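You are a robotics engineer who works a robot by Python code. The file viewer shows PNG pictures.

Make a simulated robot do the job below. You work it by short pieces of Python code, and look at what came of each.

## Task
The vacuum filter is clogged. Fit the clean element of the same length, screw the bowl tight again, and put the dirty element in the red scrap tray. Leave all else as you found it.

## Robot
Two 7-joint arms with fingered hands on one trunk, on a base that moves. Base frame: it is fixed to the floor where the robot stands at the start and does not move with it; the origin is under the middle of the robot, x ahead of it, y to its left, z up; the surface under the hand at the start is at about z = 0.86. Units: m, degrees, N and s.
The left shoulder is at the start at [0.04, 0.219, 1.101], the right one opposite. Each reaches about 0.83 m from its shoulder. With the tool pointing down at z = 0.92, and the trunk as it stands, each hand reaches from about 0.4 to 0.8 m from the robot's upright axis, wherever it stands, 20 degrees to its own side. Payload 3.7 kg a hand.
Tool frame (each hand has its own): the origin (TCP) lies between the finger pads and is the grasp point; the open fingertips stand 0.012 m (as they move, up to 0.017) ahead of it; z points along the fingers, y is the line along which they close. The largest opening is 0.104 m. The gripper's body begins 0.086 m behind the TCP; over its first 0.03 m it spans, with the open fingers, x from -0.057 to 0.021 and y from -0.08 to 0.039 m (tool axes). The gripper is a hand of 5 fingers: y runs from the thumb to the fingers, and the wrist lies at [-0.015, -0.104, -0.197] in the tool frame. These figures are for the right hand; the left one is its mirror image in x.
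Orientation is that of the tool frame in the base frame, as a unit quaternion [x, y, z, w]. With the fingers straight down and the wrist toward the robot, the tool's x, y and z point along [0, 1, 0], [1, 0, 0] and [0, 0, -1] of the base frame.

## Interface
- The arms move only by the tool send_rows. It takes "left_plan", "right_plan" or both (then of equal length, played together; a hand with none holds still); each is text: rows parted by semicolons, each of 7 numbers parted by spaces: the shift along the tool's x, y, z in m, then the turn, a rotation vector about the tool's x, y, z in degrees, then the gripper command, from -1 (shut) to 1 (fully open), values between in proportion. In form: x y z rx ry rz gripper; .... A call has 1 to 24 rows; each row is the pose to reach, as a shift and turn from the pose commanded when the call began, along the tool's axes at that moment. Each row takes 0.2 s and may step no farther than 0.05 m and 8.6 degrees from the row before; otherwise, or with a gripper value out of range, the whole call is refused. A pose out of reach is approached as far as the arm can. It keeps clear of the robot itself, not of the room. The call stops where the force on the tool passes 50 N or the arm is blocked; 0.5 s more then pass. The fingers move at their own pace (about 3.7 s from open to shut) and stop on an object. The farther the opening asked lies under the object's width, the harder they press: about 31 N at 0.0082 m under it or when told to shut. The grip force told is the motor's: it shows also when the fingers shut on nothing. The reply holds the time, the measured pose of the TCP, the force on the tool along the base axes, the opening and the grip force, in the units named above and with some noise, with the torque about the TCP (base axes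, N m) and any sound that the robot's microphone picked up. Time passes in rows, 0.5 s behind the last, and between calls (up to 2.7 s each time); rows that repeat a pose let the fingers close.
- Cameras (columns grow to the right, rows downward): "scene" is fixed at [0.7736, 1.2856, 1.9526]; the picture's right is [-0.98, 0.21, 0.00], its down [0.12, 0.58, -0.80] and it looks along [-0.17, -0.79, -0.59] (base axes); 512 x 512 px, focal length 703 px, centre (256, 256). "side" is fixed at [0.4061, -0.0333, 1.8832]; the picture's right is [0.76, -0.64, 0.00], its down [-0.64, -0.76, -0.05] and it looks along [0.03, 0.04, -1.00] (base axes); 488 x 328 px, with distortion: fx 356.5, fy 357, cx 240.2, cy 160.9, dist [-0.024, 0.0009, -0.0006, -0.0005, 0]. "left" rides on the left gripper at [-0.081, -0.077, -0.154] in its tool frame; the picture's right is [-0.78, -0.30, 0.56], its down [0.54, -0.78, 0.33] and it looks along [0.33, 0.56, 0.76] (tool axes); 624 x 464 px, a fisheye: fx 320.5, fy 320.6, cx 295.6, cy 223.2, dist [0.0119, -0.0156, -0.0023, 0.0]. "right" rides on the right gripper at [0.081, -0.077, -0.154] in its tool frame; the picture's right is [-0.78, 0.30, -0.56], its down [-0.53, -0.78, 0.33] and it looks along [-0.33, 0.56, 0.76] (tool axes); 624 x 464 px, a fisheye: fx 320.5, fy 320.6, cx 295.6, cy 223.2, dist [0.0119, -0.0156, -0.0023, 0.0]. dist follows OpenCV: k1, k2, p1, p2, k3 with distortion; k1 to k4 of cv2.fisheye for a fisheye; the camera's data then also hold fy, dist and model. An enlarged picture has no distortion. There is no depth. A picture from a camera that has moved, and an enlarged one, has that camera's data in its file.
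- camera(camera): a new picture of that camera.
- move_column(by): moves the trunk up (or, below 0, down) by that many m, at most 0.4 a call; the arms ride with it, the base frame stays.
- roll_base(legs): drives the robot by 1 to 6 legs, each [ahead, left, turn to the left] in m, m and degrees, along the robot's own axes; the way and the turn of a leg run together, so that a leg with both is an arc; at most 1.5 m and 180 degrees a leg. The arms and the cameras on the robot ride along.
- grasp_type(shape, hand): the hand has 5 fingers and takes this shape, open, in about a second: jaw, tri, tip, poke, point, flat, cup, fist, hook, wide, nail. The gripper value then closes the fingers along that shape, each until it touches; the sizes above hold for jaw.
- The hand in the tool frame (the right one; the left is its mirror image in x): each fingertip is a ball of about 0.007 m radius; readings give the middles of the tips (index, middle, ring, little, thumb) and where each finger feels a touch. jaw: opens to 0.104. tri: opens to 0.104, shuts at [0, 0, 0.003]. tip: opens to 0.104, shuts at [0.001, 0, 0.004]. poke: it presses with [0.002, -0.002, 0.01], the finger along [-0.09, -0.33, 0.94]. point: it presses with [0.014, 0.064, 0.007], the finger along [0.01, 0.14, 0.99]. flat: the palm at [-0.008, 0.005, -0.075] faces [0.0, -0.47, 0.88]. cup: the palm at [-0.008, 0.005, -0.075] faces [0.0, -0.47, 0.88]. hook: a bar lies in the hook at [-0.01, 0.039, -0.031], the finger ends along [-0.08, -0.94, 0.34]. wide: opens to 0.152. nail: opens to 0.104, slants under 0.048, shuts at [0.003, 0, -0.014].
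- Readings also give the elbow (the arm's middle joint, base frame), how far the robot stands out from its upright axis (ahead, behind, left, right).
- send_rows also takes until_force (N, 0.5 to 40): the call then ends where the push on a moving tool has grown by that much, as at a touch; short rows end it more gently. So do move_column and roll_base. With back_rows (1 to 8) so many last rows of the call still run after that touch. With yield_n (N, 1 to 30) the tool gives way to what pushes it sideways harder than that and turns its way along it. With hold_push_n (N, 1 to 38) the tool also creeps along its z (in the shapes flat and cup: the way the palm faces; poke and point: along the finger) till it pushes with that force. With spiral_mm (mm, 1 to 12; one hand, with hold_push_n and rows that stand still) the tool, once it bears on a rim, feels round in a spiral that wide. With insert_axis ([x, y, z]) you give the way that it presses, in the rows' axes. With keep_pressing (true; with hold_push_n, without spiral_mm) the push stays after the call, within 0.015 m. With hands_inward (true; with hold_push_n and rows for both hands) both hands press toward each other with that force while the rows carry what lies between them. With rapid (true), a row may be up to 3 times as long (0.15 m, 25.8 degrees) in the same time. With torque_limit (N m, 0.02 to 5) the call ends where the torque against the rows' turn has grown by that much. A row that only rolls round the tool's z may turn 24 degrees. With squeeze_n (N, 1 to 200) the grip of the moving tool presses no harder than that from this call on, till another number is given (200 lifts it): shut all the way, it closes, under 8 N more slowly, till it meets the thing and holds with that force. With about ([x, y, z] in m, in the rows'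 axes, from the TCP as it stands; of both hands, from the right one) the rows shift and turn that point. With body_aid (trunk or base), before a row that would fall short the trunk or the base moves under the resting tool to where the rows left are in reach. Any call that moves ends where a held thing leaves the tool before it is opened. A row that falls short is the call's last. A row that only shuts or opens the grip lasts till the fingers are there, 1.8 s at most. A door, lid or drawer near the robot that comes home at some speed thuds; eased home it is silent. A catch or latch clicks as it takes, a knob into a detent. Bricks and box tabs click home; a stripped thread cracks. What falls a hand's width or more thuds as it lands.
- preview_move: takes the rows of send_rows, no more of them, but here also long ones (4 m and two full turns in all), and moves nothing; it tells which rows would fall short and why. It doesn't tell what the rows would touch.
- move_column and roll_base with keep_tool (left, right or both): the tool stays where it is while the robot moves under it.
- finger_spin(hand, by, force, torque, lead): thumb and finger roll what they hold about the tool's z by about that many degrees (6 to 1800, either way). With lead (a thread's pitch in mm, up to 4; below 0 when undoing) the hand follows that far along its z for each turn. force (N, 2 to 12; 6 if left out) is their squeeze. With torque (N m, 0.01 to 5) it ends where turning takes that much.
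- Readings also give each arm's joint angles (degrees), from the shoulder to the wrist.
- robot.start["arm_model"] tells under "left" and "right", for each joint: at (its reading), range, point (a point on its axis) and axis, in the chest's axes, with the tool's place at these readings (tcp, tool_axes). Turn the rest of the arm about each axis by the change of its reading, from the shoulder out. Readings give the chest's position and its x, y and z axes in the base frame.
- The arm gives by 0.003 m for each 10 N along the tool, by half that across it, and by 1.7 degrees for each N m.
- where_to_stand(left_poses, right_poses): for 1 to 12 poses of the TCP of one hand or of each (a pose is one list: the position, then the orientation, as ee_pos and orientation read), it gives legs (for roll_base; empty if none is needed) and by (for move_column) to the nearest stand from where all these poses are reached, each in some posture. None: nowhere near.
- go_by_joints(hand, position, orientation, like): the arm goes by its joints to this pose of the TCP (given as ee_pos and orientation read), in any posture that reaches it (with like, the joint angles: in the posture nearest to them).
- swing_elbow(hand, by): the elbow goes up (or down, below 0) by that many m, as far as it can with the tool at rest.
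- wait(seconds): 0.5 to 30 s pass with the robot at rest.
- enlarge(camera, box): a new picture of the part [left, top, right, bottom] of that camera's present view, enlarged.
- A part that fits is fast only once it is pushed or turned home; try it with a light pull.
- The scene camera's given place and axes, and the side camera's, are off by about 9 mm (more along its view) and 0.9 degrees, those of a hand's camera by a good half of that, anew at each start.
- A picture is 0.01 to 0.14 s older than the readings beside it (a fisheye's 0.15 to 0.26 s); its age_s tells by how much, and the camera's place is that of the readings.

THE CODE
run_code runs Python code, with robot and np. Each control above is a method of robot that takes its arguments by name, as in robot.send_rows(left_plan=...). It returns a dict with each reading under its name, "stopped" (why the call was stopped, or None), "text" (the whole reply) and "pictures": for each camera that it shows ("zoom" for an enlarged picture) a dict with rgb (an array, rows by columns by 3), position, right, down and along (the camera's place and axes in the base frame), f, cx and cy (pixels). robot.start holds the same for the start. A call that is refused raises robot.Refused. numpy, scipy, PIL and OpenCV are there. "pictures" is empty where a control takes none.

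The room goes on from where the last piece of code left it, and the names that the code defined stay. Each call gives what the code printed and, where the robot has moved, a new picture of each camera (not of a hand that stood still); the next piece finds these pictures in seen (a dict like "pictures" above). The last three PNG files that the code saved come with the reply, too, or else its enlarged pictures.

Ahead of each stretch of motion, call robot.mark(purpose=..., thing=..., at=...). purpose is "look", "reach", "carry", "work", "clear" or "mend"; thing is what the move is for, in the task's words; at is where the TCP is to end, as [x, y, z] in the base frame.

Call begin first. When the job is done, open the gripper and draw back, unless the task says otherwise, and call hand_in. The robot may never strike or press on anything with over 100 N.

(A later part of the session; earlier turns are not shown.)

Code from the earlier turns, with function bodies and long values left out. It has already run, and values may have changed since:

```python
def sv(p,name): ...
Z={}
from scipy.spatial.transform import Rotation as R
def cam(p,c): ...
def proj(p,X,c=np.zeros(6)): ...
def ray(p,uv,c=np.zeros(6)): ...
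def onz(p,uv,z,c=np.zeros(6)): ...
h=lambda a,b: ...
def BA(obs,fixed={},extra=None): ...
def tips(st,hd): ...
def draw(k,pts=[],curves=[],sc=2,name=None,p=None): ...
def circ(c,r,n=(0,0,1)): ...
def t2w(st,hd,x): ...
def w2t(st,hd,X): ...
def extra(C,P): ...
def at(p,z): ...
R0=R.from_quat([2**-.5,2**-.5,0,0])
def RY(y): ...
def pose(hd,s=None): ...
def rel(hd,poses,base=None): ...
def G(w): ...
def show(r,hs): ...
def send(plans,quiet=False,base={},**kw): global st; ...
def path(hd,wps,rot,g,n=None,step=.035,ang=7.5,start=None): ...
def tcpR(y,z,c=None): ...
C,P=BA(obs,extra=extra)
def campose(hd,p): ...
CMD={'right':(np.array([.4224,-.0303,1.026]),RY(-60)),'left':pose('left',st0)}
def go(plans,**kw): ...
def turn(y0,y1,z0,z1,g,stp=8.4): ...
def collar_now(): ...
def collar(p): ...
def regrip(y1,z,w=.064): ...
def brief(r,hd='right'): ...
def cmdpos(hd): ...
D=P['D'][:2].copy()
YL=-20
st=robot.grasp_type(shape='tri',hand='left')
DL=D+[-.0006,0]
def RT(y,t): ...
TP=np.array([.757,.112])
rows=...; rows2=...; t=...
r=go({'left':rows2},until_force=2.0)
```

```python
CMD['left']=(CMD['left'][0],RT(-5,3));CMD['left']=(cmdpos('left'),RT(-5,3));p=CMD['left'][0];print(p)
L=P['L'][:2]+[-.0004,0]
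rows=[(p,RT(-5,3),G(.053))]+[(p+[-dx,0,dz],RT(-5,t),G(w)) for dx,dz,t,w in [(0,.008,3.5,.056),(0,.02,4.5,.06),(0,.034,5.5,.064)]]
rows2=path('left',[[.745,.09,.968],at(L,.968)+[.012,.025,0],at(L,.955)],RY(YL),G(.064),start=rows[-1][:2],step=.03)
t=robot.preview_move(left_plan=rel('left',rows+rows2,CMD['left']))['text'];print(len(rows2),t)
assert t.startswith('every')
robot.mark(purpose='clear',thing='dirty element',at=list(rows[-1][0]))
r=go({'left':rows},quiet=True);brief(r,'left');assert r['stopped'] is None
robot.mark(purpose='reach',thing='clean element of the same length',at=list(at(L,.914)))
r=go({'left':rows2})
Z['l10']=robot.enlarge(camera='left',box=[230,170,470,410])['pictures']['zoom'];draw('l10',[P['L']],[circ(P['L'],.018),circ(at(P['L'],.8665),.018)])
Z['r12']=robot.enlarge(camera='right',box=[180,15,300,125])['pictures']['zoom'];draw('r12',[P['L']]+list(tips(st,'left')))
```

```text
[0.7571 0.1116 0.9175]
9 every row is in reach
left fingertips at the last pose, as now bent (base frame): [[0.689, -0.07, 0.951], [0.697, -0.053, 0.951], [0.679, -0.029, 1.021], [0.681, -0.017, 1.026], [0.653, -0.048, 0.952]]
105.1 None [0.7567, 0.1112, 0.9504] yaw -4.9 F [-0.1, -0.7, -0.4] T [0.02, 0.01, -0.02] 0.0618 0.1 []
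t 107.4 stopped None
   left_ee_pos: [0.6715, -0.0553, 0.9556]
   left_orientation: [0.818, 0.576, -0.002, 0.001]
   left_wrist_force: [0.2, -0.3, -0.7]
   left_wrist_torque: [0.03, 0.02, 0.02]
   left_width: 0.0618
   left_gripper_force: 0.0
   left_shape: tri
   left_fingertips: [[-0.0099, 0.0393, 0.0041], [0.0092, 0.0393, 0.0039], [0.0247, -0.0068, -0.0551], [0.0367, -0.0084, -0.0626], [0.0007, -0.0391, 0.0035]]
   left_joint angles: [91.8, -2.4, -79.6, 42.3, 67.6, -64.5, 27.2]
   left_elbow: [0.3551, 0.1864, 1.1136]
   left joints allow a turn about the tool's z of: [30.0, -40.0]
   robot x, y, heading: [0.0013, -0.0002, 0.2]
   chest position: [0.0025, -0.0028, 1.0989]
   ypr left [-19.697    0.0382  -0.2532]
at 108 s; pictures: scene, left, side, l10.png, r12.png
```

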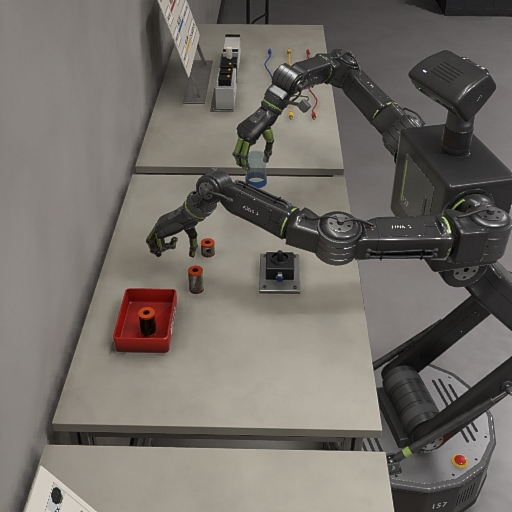

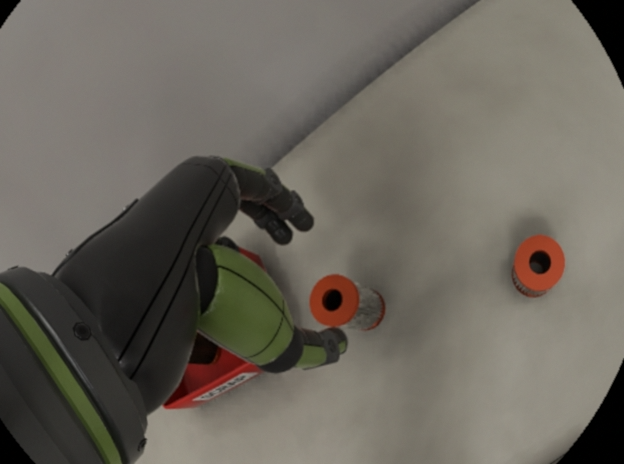

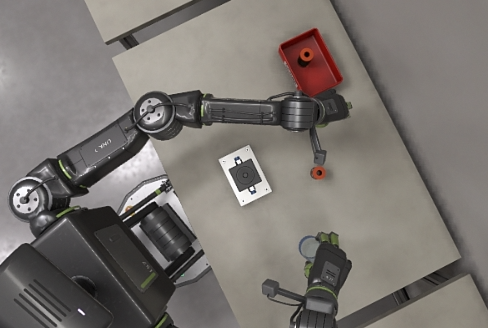

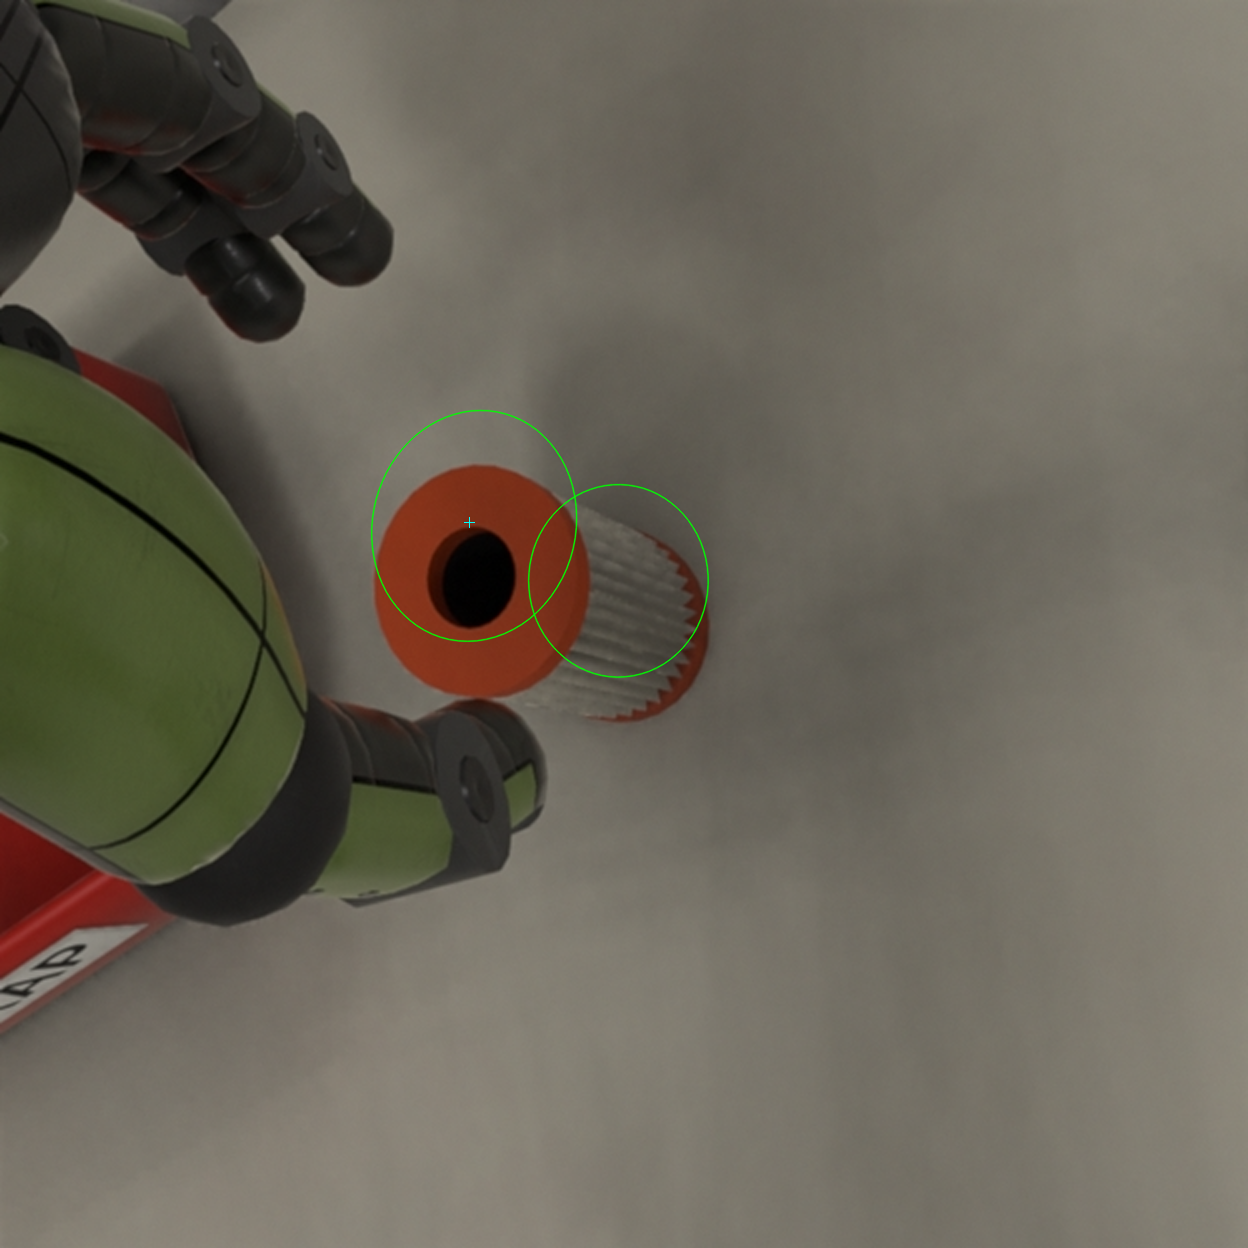

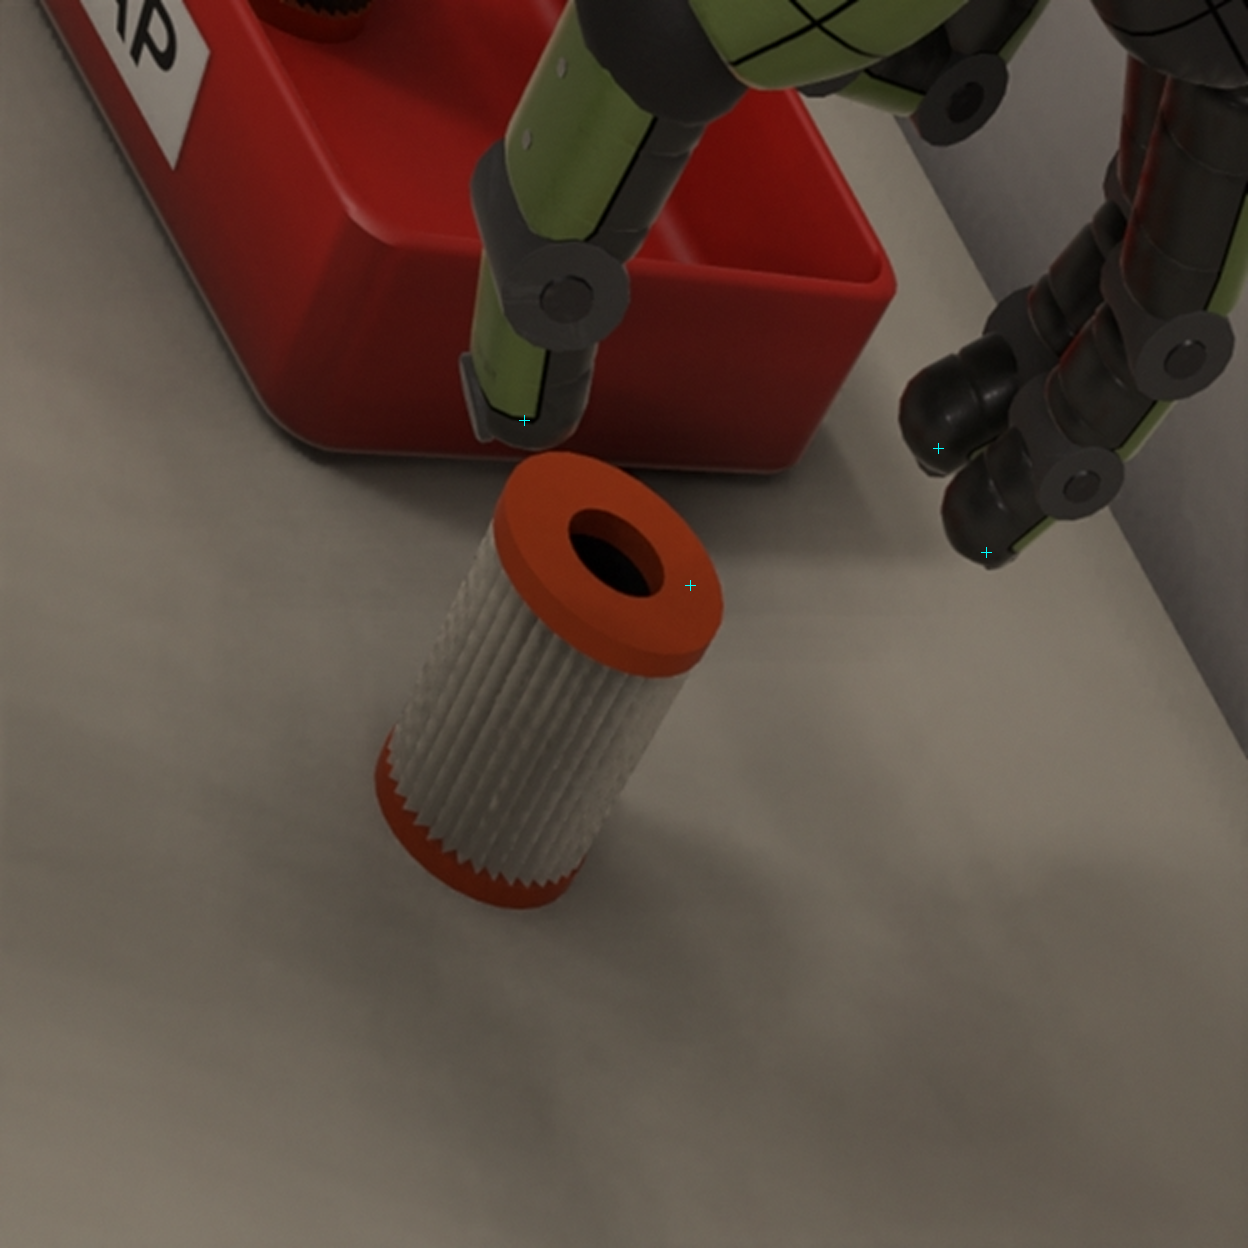

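```python
print({k:v['age_s'] for k,v in seen.items()})
Z['l11']=robot.enlarge(camera='left',box=[230,200,470,440])['pictures']['zoom'];draw('l11',[P['L']])
Z['r13']=robot.enlarge(camera='right',box=[150,15,280,135])['pictures']['zoom'];draw('r13',[P['L']]+list(tips(st,'left')))
Z['s10']=robot.enlarge(camera='scene',box=[150,220,235,305])['pictures']['zoom'];draw('s10',[P['L'],P['S']])
```

```text
{'scene': 0.101, 'right': 0.236, 'left': 0.242, 'side': 0.067}
at 108 s; pictures: l11.png, r13.png, s10.png
```

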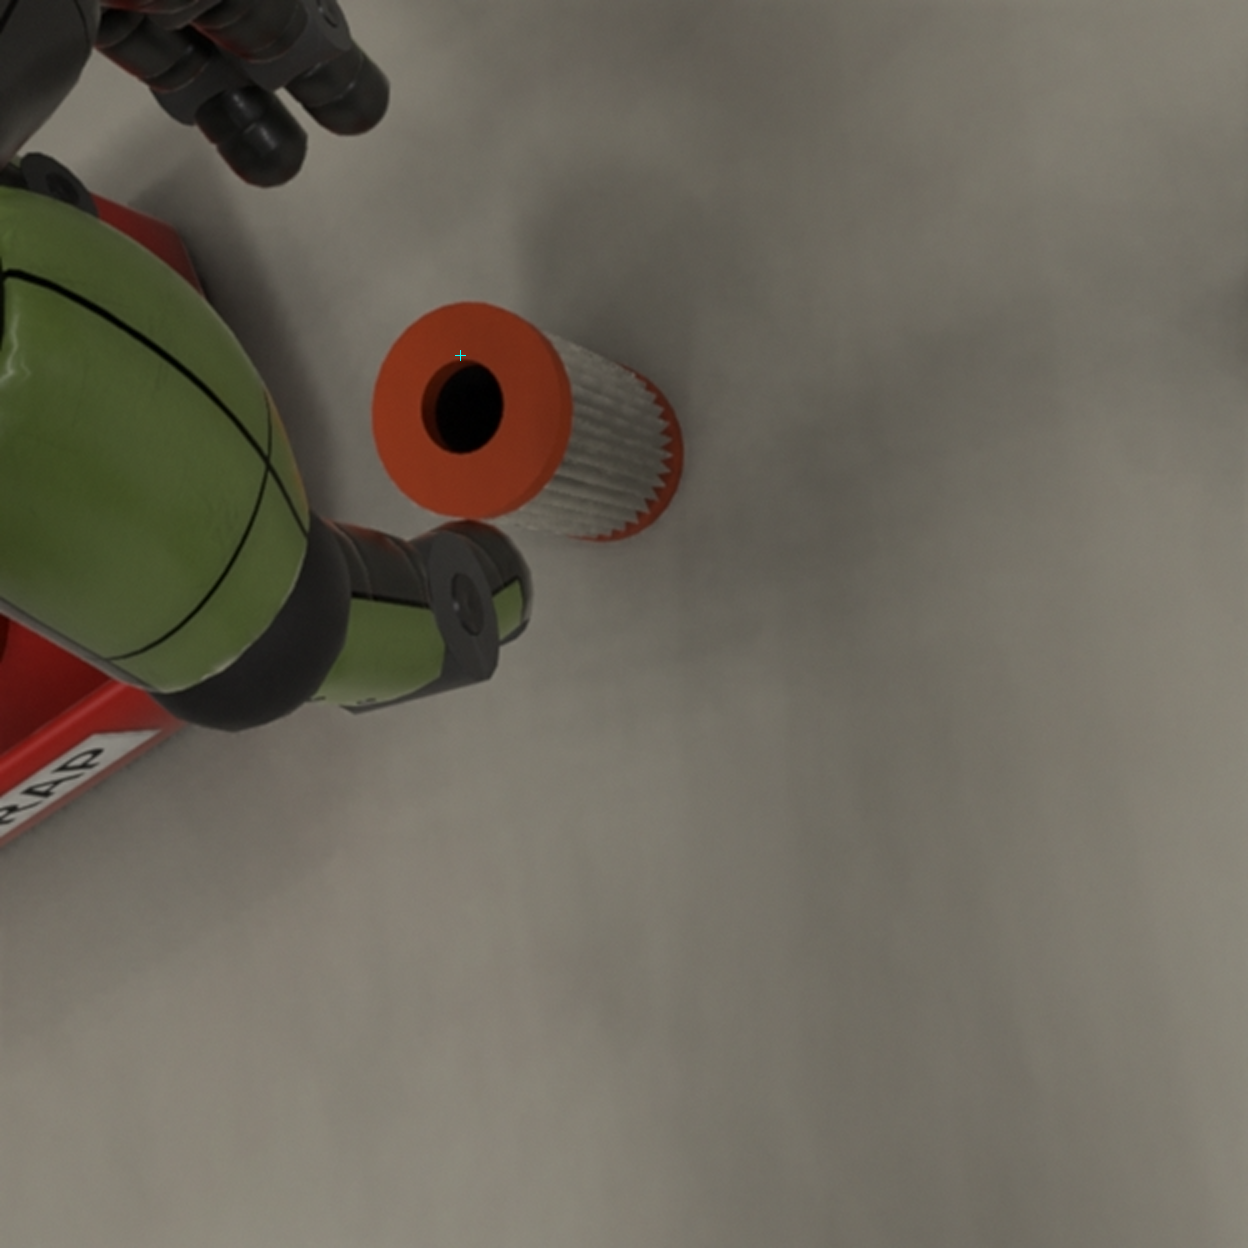

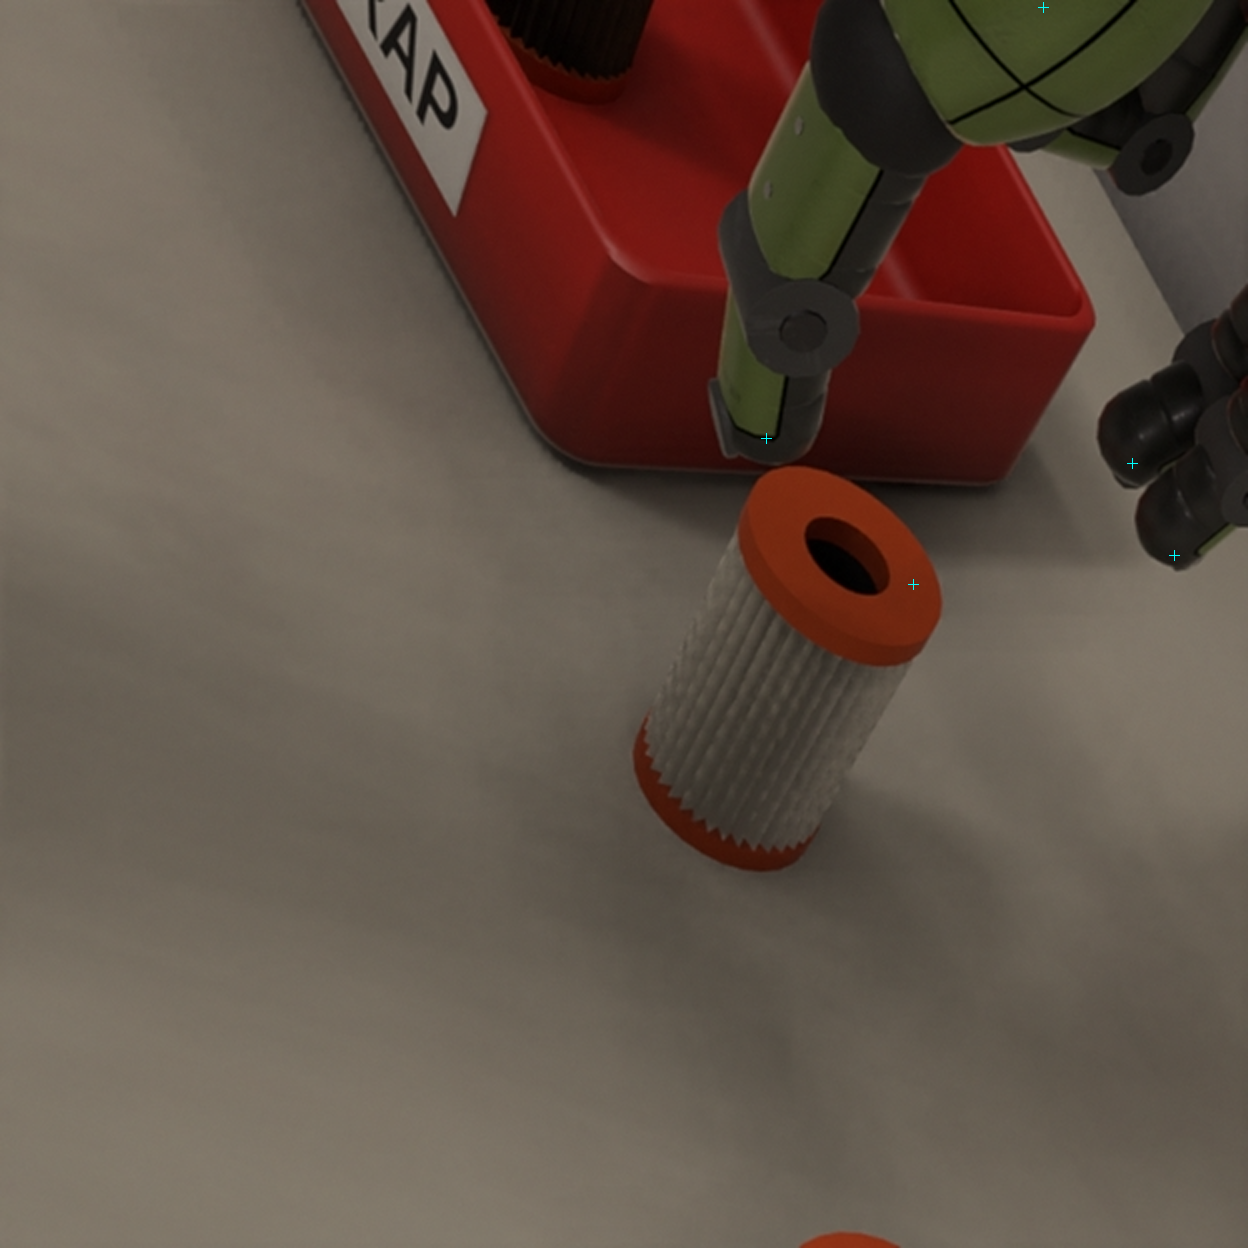

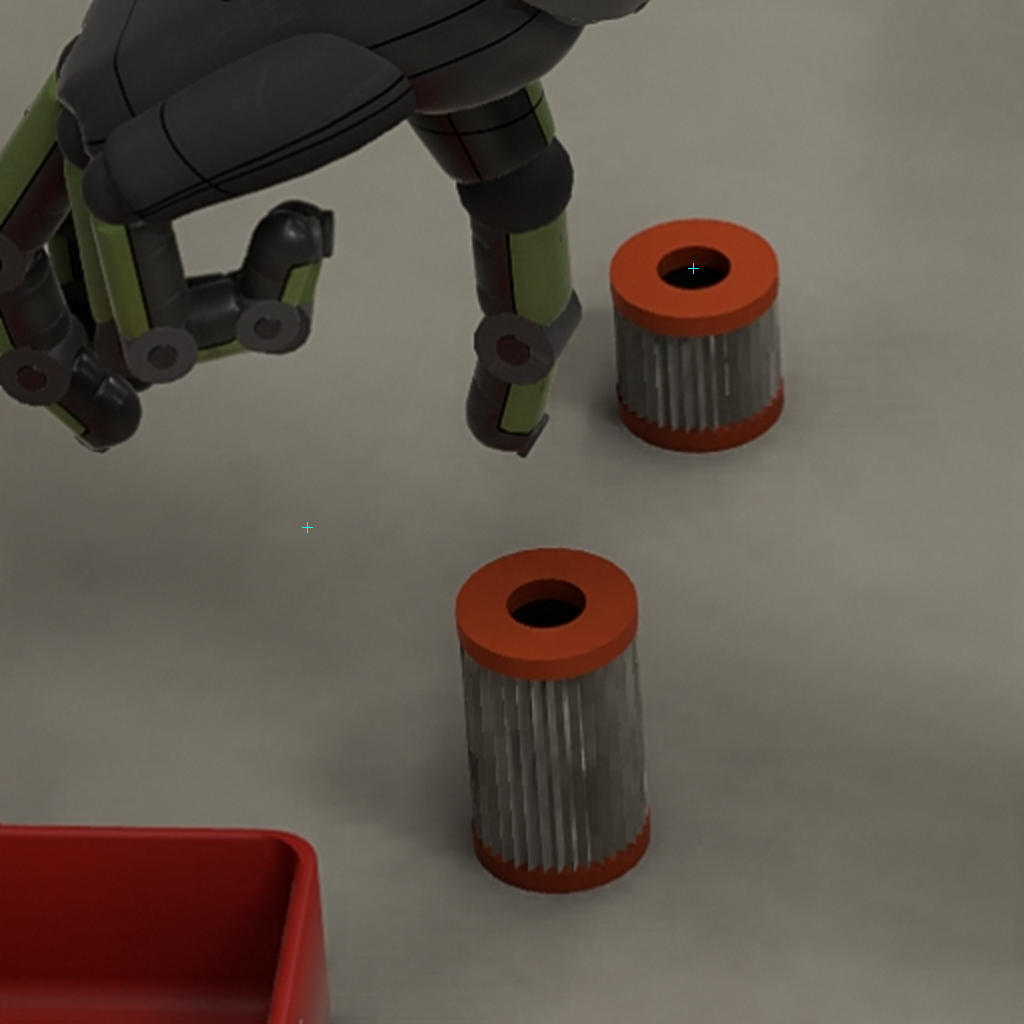

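```python
st=robot.wait(seconds=0.7);brief(st,'left')
Z['l11']=robot.enlarge(camera='left',box=[230,200,470,440])['pictures']['zoom'];draw('l11',[P['L']])
Z['r13']=robot.enlarge(camera='right',box=[150,15,280,135])['pictures']['zoom'];draw('r13',[P['L']]+list(tips(st,'left')))
Z['s10']=robot.enlarge(camera='scene',box=[150,220,235,305])['pictures']['zoom'];draw('s10',[P['L'],P['S']])
```

```text
108.3 None [0.6742, -0.0549, 0.9535] yaw -19.7 F [-0.35, -0.26, 0.13] T [0.02, 0.04, 0.03] 0.0618 0.0 []
at 108 s; pictures: scene, side, l11.png, r13.png, s10.png
```

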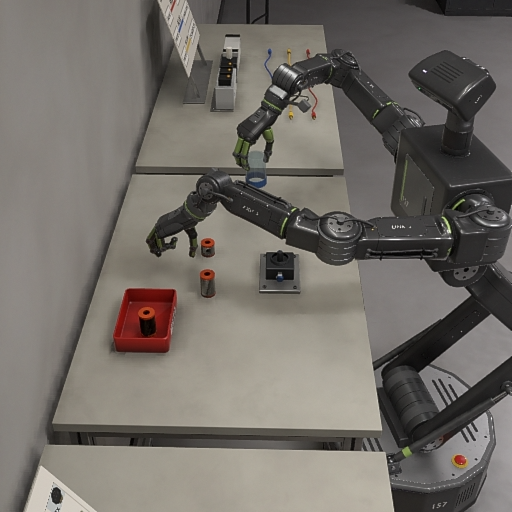

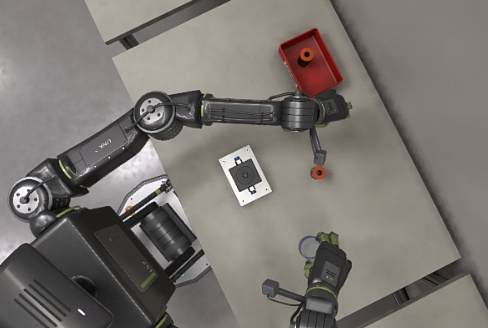

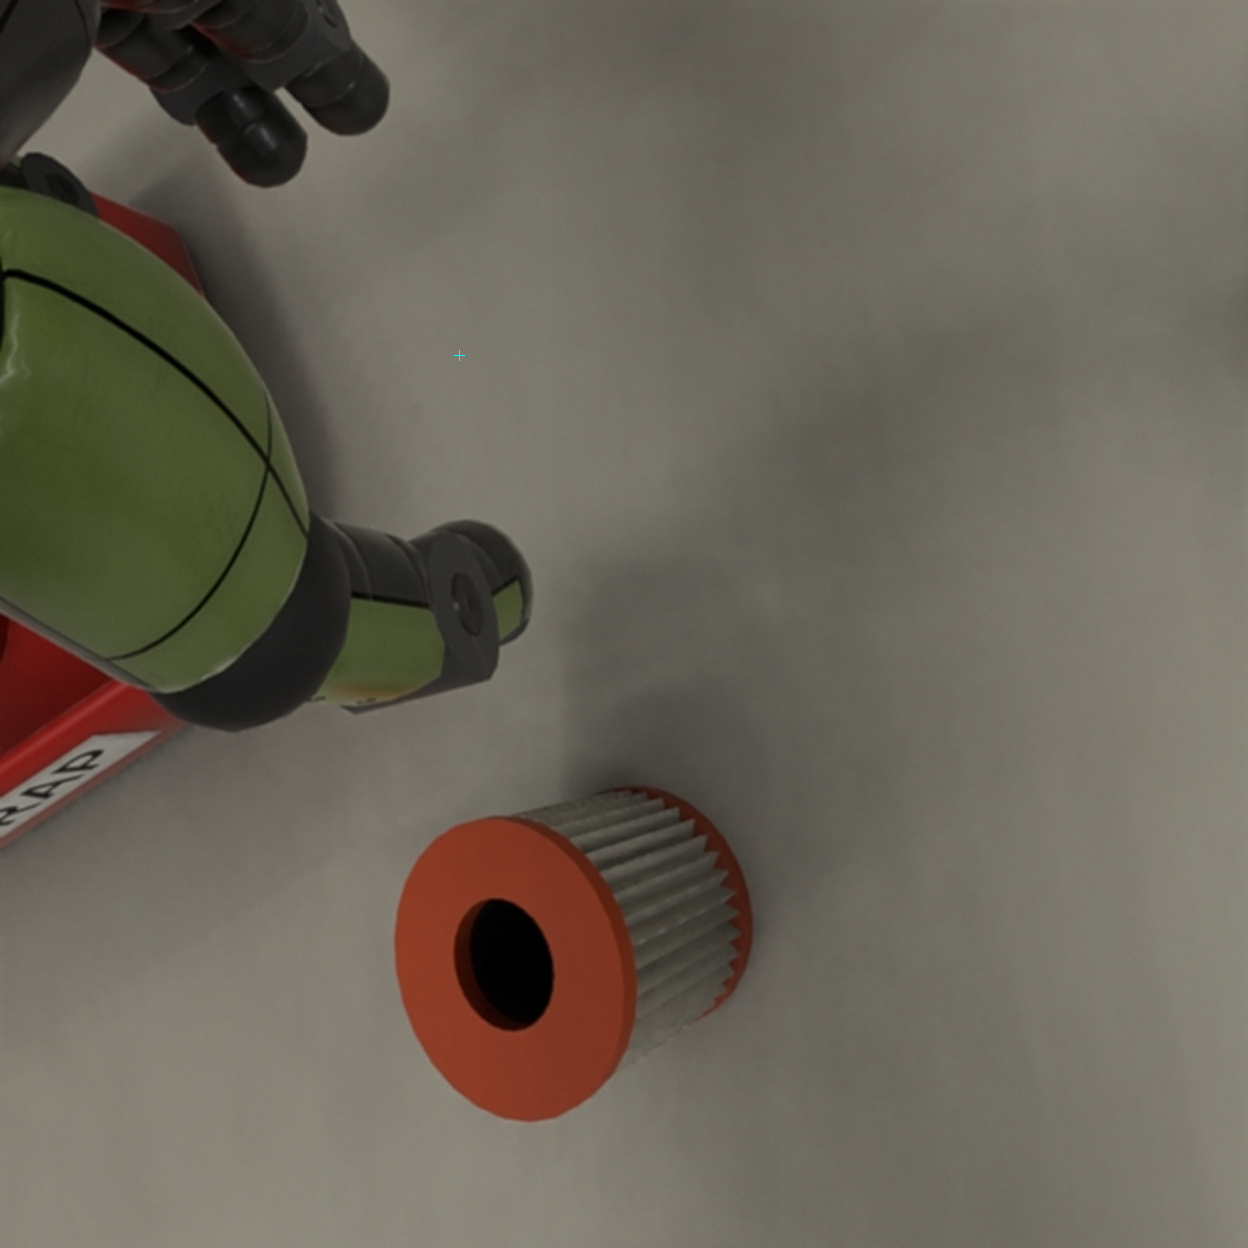

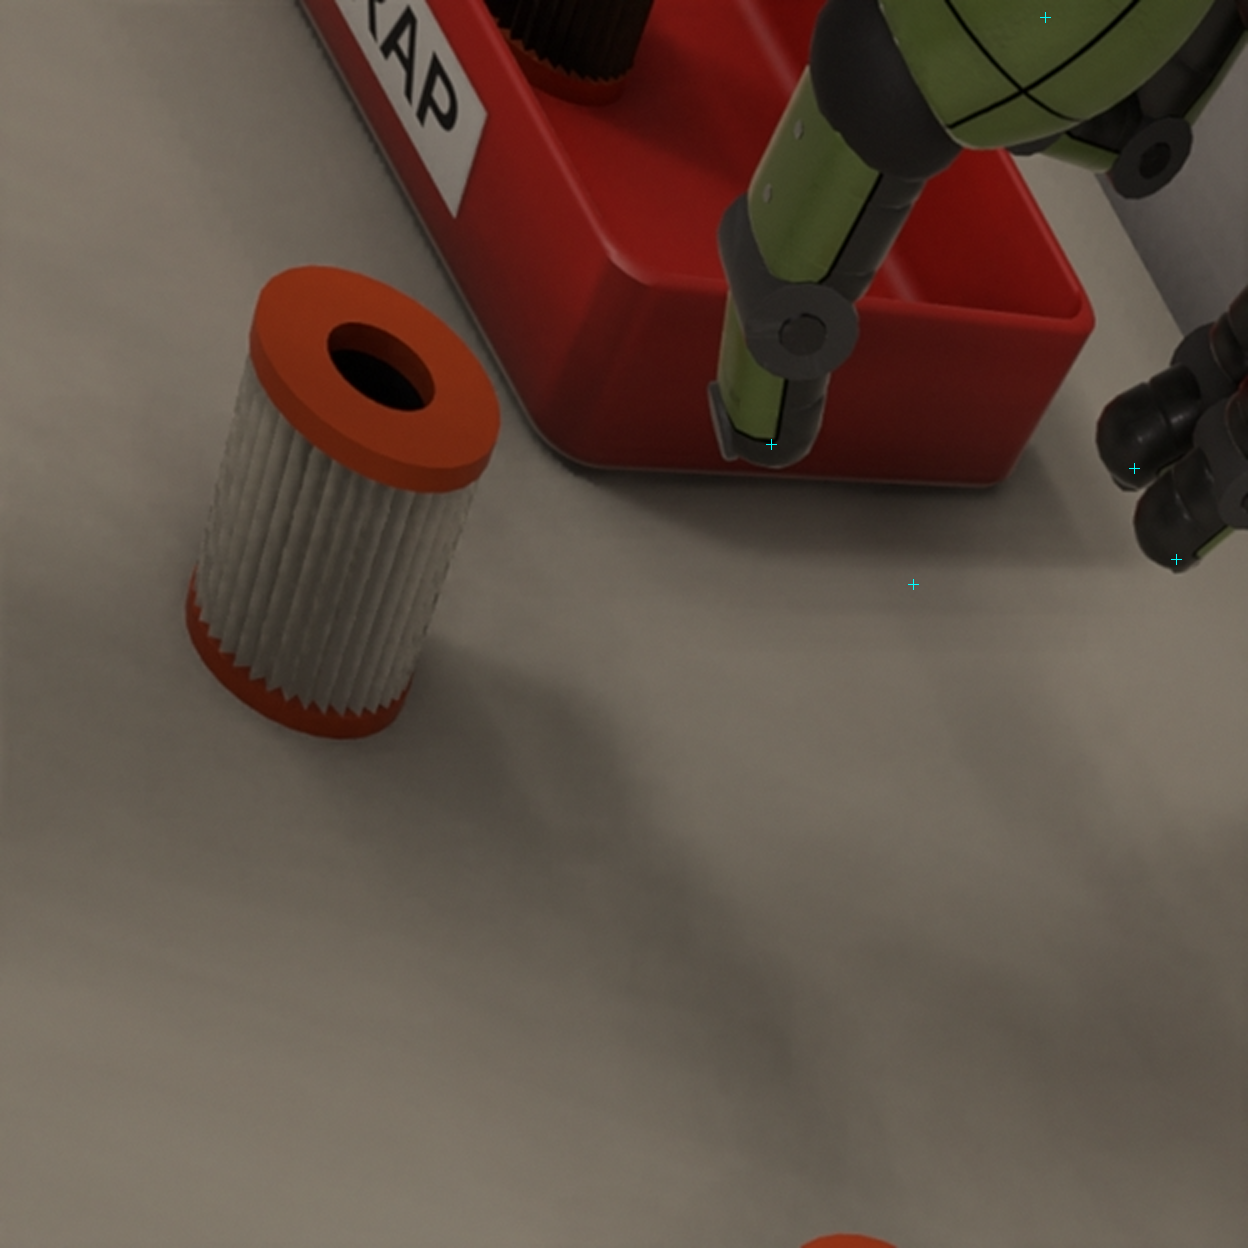

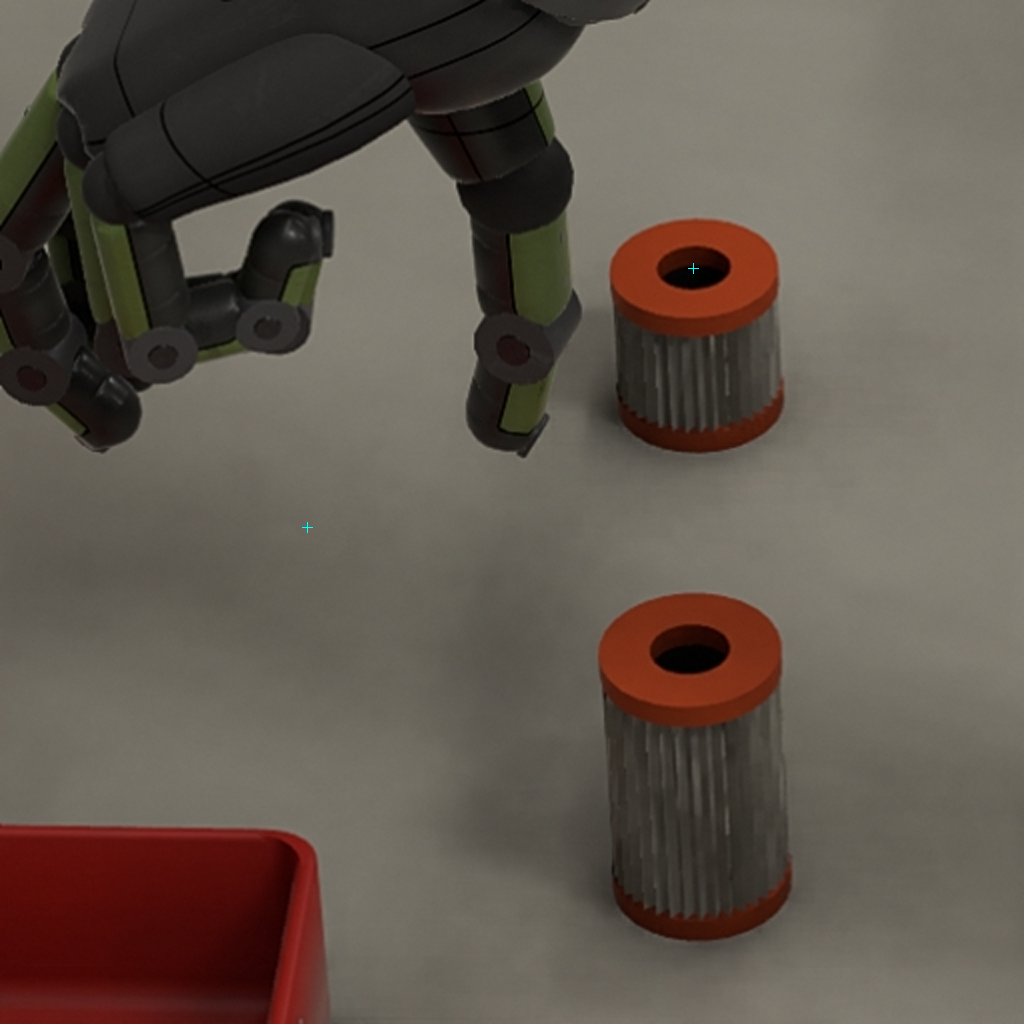

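```python
a=onz(Z['s10'],h(690,649),.926,C['s']);b=onz(Z['l11'],h(503,963),.926,C['l']);c=onz(Z['r13'],h(381,366),.926,C['r']);print(a,b,c)
assert np.linalg.norm(a-b)<.004
L=((a+b)/2)[:2]
robot.mark(purpose='reach',thing='clean element of the same length',at=list(at(L,.914)))
rows=path('left',[at(L,.956)+[.012,-.008,0],at(L,.95)],RY(YL),G(.064),start=CMD['left'],step=.025)
r=go({'left':rows},quiet=True);brief(r,'left')
Z['l10']=robot.enlarge(camera='left',box=[230,170,470,410])['pictures']['zoom'];draw('l10',[at(L,.926)],[circ(at(L,.926),.018),circ(at(L,.8665),.018)])
Z['s10']=robot.enlarge(camera='scene',box=[165,220,250,305])['pictures']['zoom'];draw('s10',[at(L,.926),P['S']]+list(tips(st,'left')))
```

```text
[0.6063 0.001  0.926 ] [ 0.6073 -0.0006  0.926 ] [0.6046 0.0014 0.926 ]
110.3 None [0.6058, -0.0021, 0.95] yaw -19.7 F [0.2, 0.2, 0.4] T [-0.01, -0.01, 0.0] 0.0618 0.0 []
at 110 s; pictures: scene, left, side, l10.png, s10.png
```

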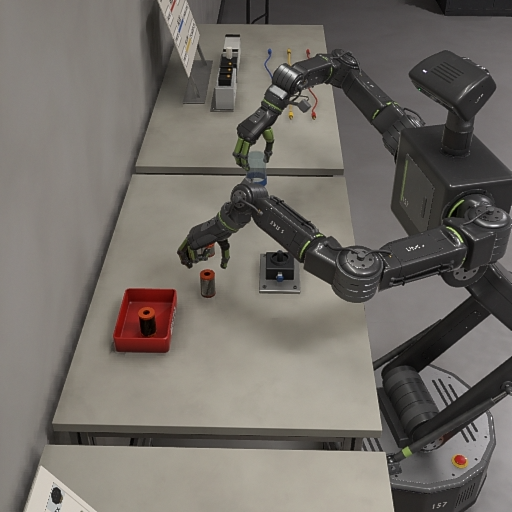

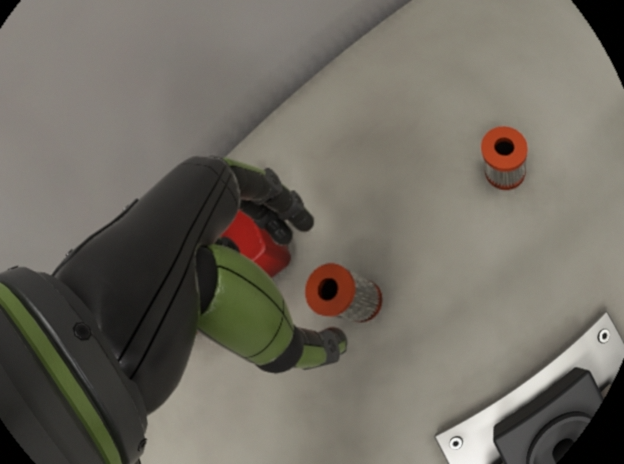

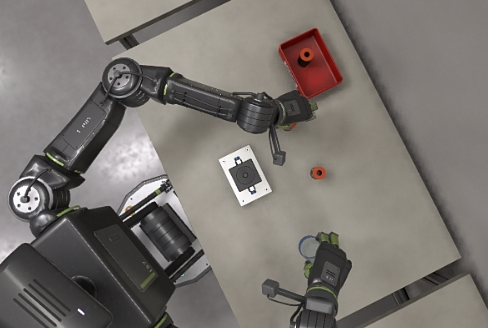

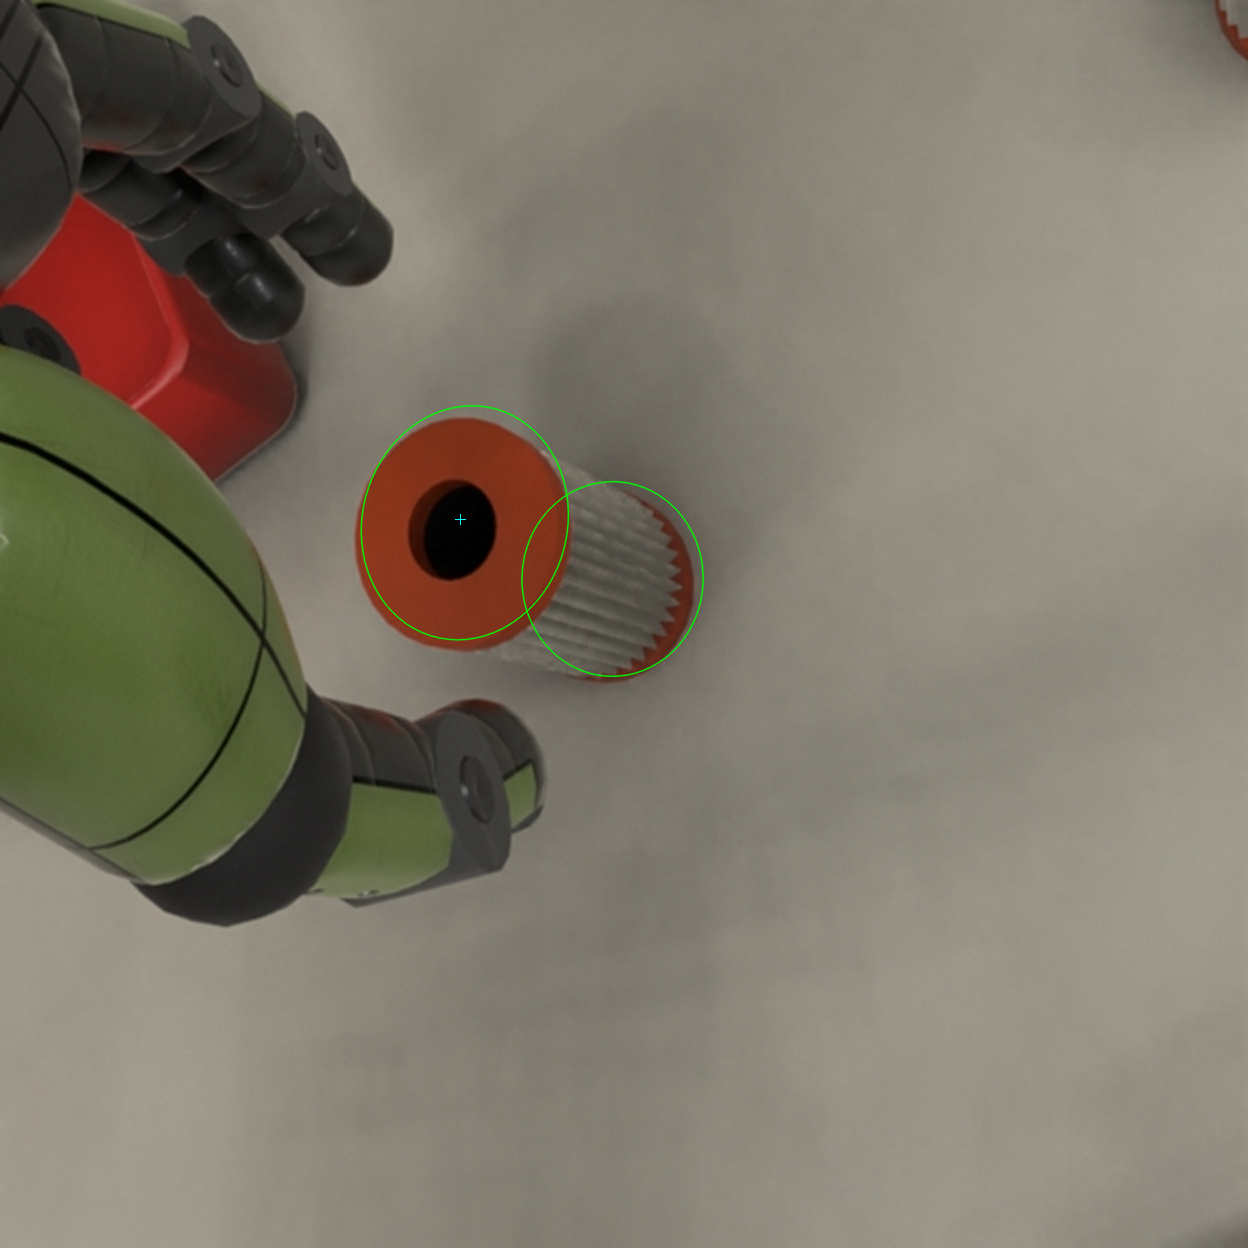

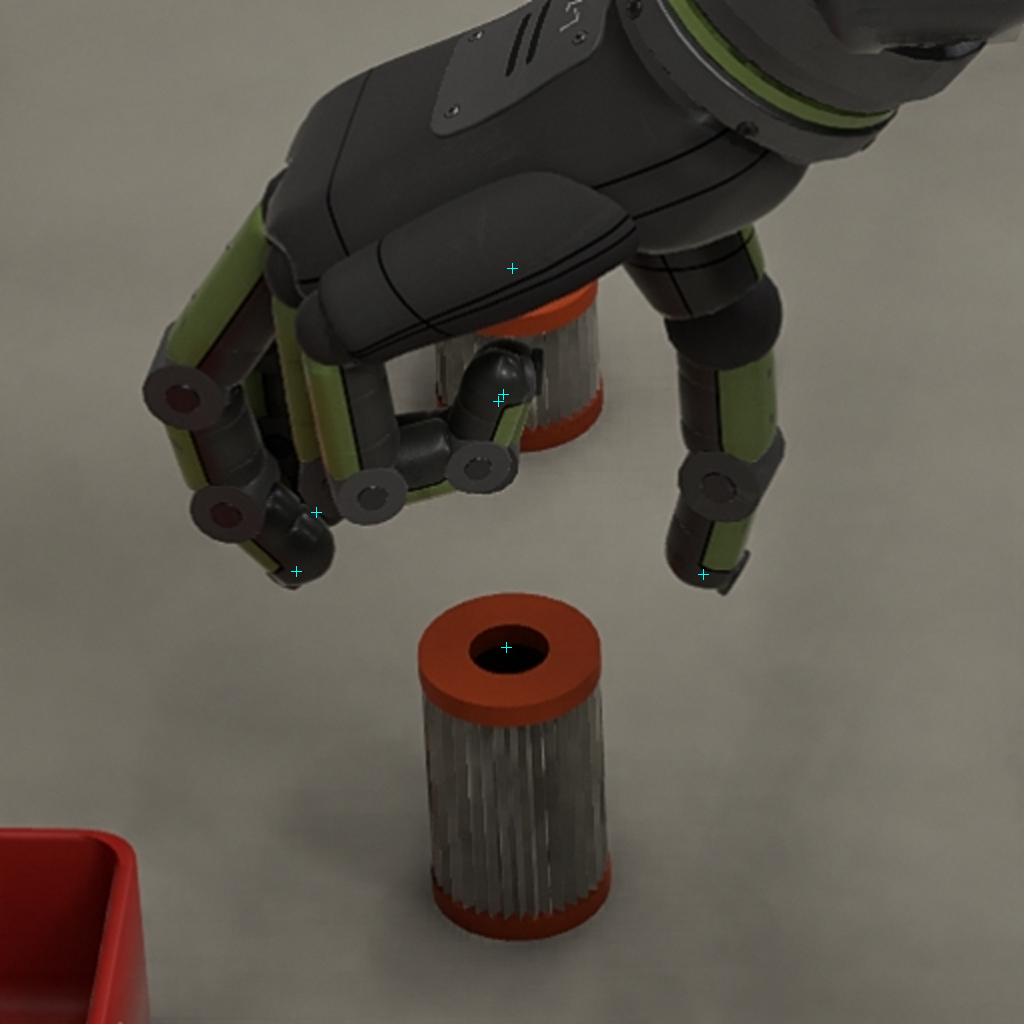

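```python
def intool(k,uv,z):
    p,rr=campose('left',Z[k]);X=onz(Z[k],uv,z,C['l']);return X-p
ref=intool('l7',h(336,473),.9712);ref6=intool('l6',h(492,545),.9712);now=intool('l10',h(451,529),.926);print(ref,ref6,now)
d=(now-ref)[:2];print(d);d=np.clip(d,-.003,.003)
L2=L+d*.8
rows=[(at(L2,z),RY(YL),g) for z,g in [(.943,G(.06)),(.932,G(.057)),(.922,G(.053)),(.916,G(.05)),(.9145,G(.047)),(.9145,-1),(.9145,-1)]]
r=go({'left':rows},squeeze_n=14)
Z['l12']=robot.enlarge(camera='left',box=[230,170,470,410])['pictures']['zoom'];draw('l12')
Z['s11']=robot.enlarge(camera='scene',box=[165,220,250,305])['pictures']['zoom'];draw('s11',[at(L,.926)])
```

```text
[-0.0009 -0.0004  0.0114] [-0.0027  0.001  -0.0344] [-0.0006  0.0017 -0.0243]
[0.0003 0.0021]
t 113.3 stopped None
   left_ee_pos: [0.6057, 0.0006, 0.9148]
   left_orientation: [0.818, 0.576, -0.002, 0.001]
   left_wrist_force: [0.1, 1.0, -0.6]
   left_mean force: [0.34, 0.16, 0.09]
   left_wrist_torque: [-0.01, 0.03, 0.0]
   left_width: 0.0295
   left_gripper_force: 14.0
   left_shape: tri
   left_fingertips: [[-0.009, 0.0191, 0.0042], [0.0089, 0.0204, 0.0042], [0.0247, -0.0072, -0.0608], [0.0371, -0.0063, -0.067], [0.0002, -0.0226, 0.0032]]
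   left_touch: [[-0.0074, 0.0154, 0.0047], [0.0062, 0.0163, 0.0037], -, -, [0.0001, -0.0177, 0.0032]]
   left_joint angles: [85.8, 17.4, -81.1, 77.9, 59.9, -68.3, 43.5]
   left_elbow: [0.3467, 0.2952, 1.0771]
   left joints allow a turn about the tool's z of: [80.0, -90.0]
   robot x, y, heading: [0.0013, -0.0002, 0.2]
   chest position: [0.0022, -0.0022, 1.1005]
   ypr left [-19.697    0.0382  -0.2532]
at 113 s; pictures: scene, left, side, l12.png, s11.png
```

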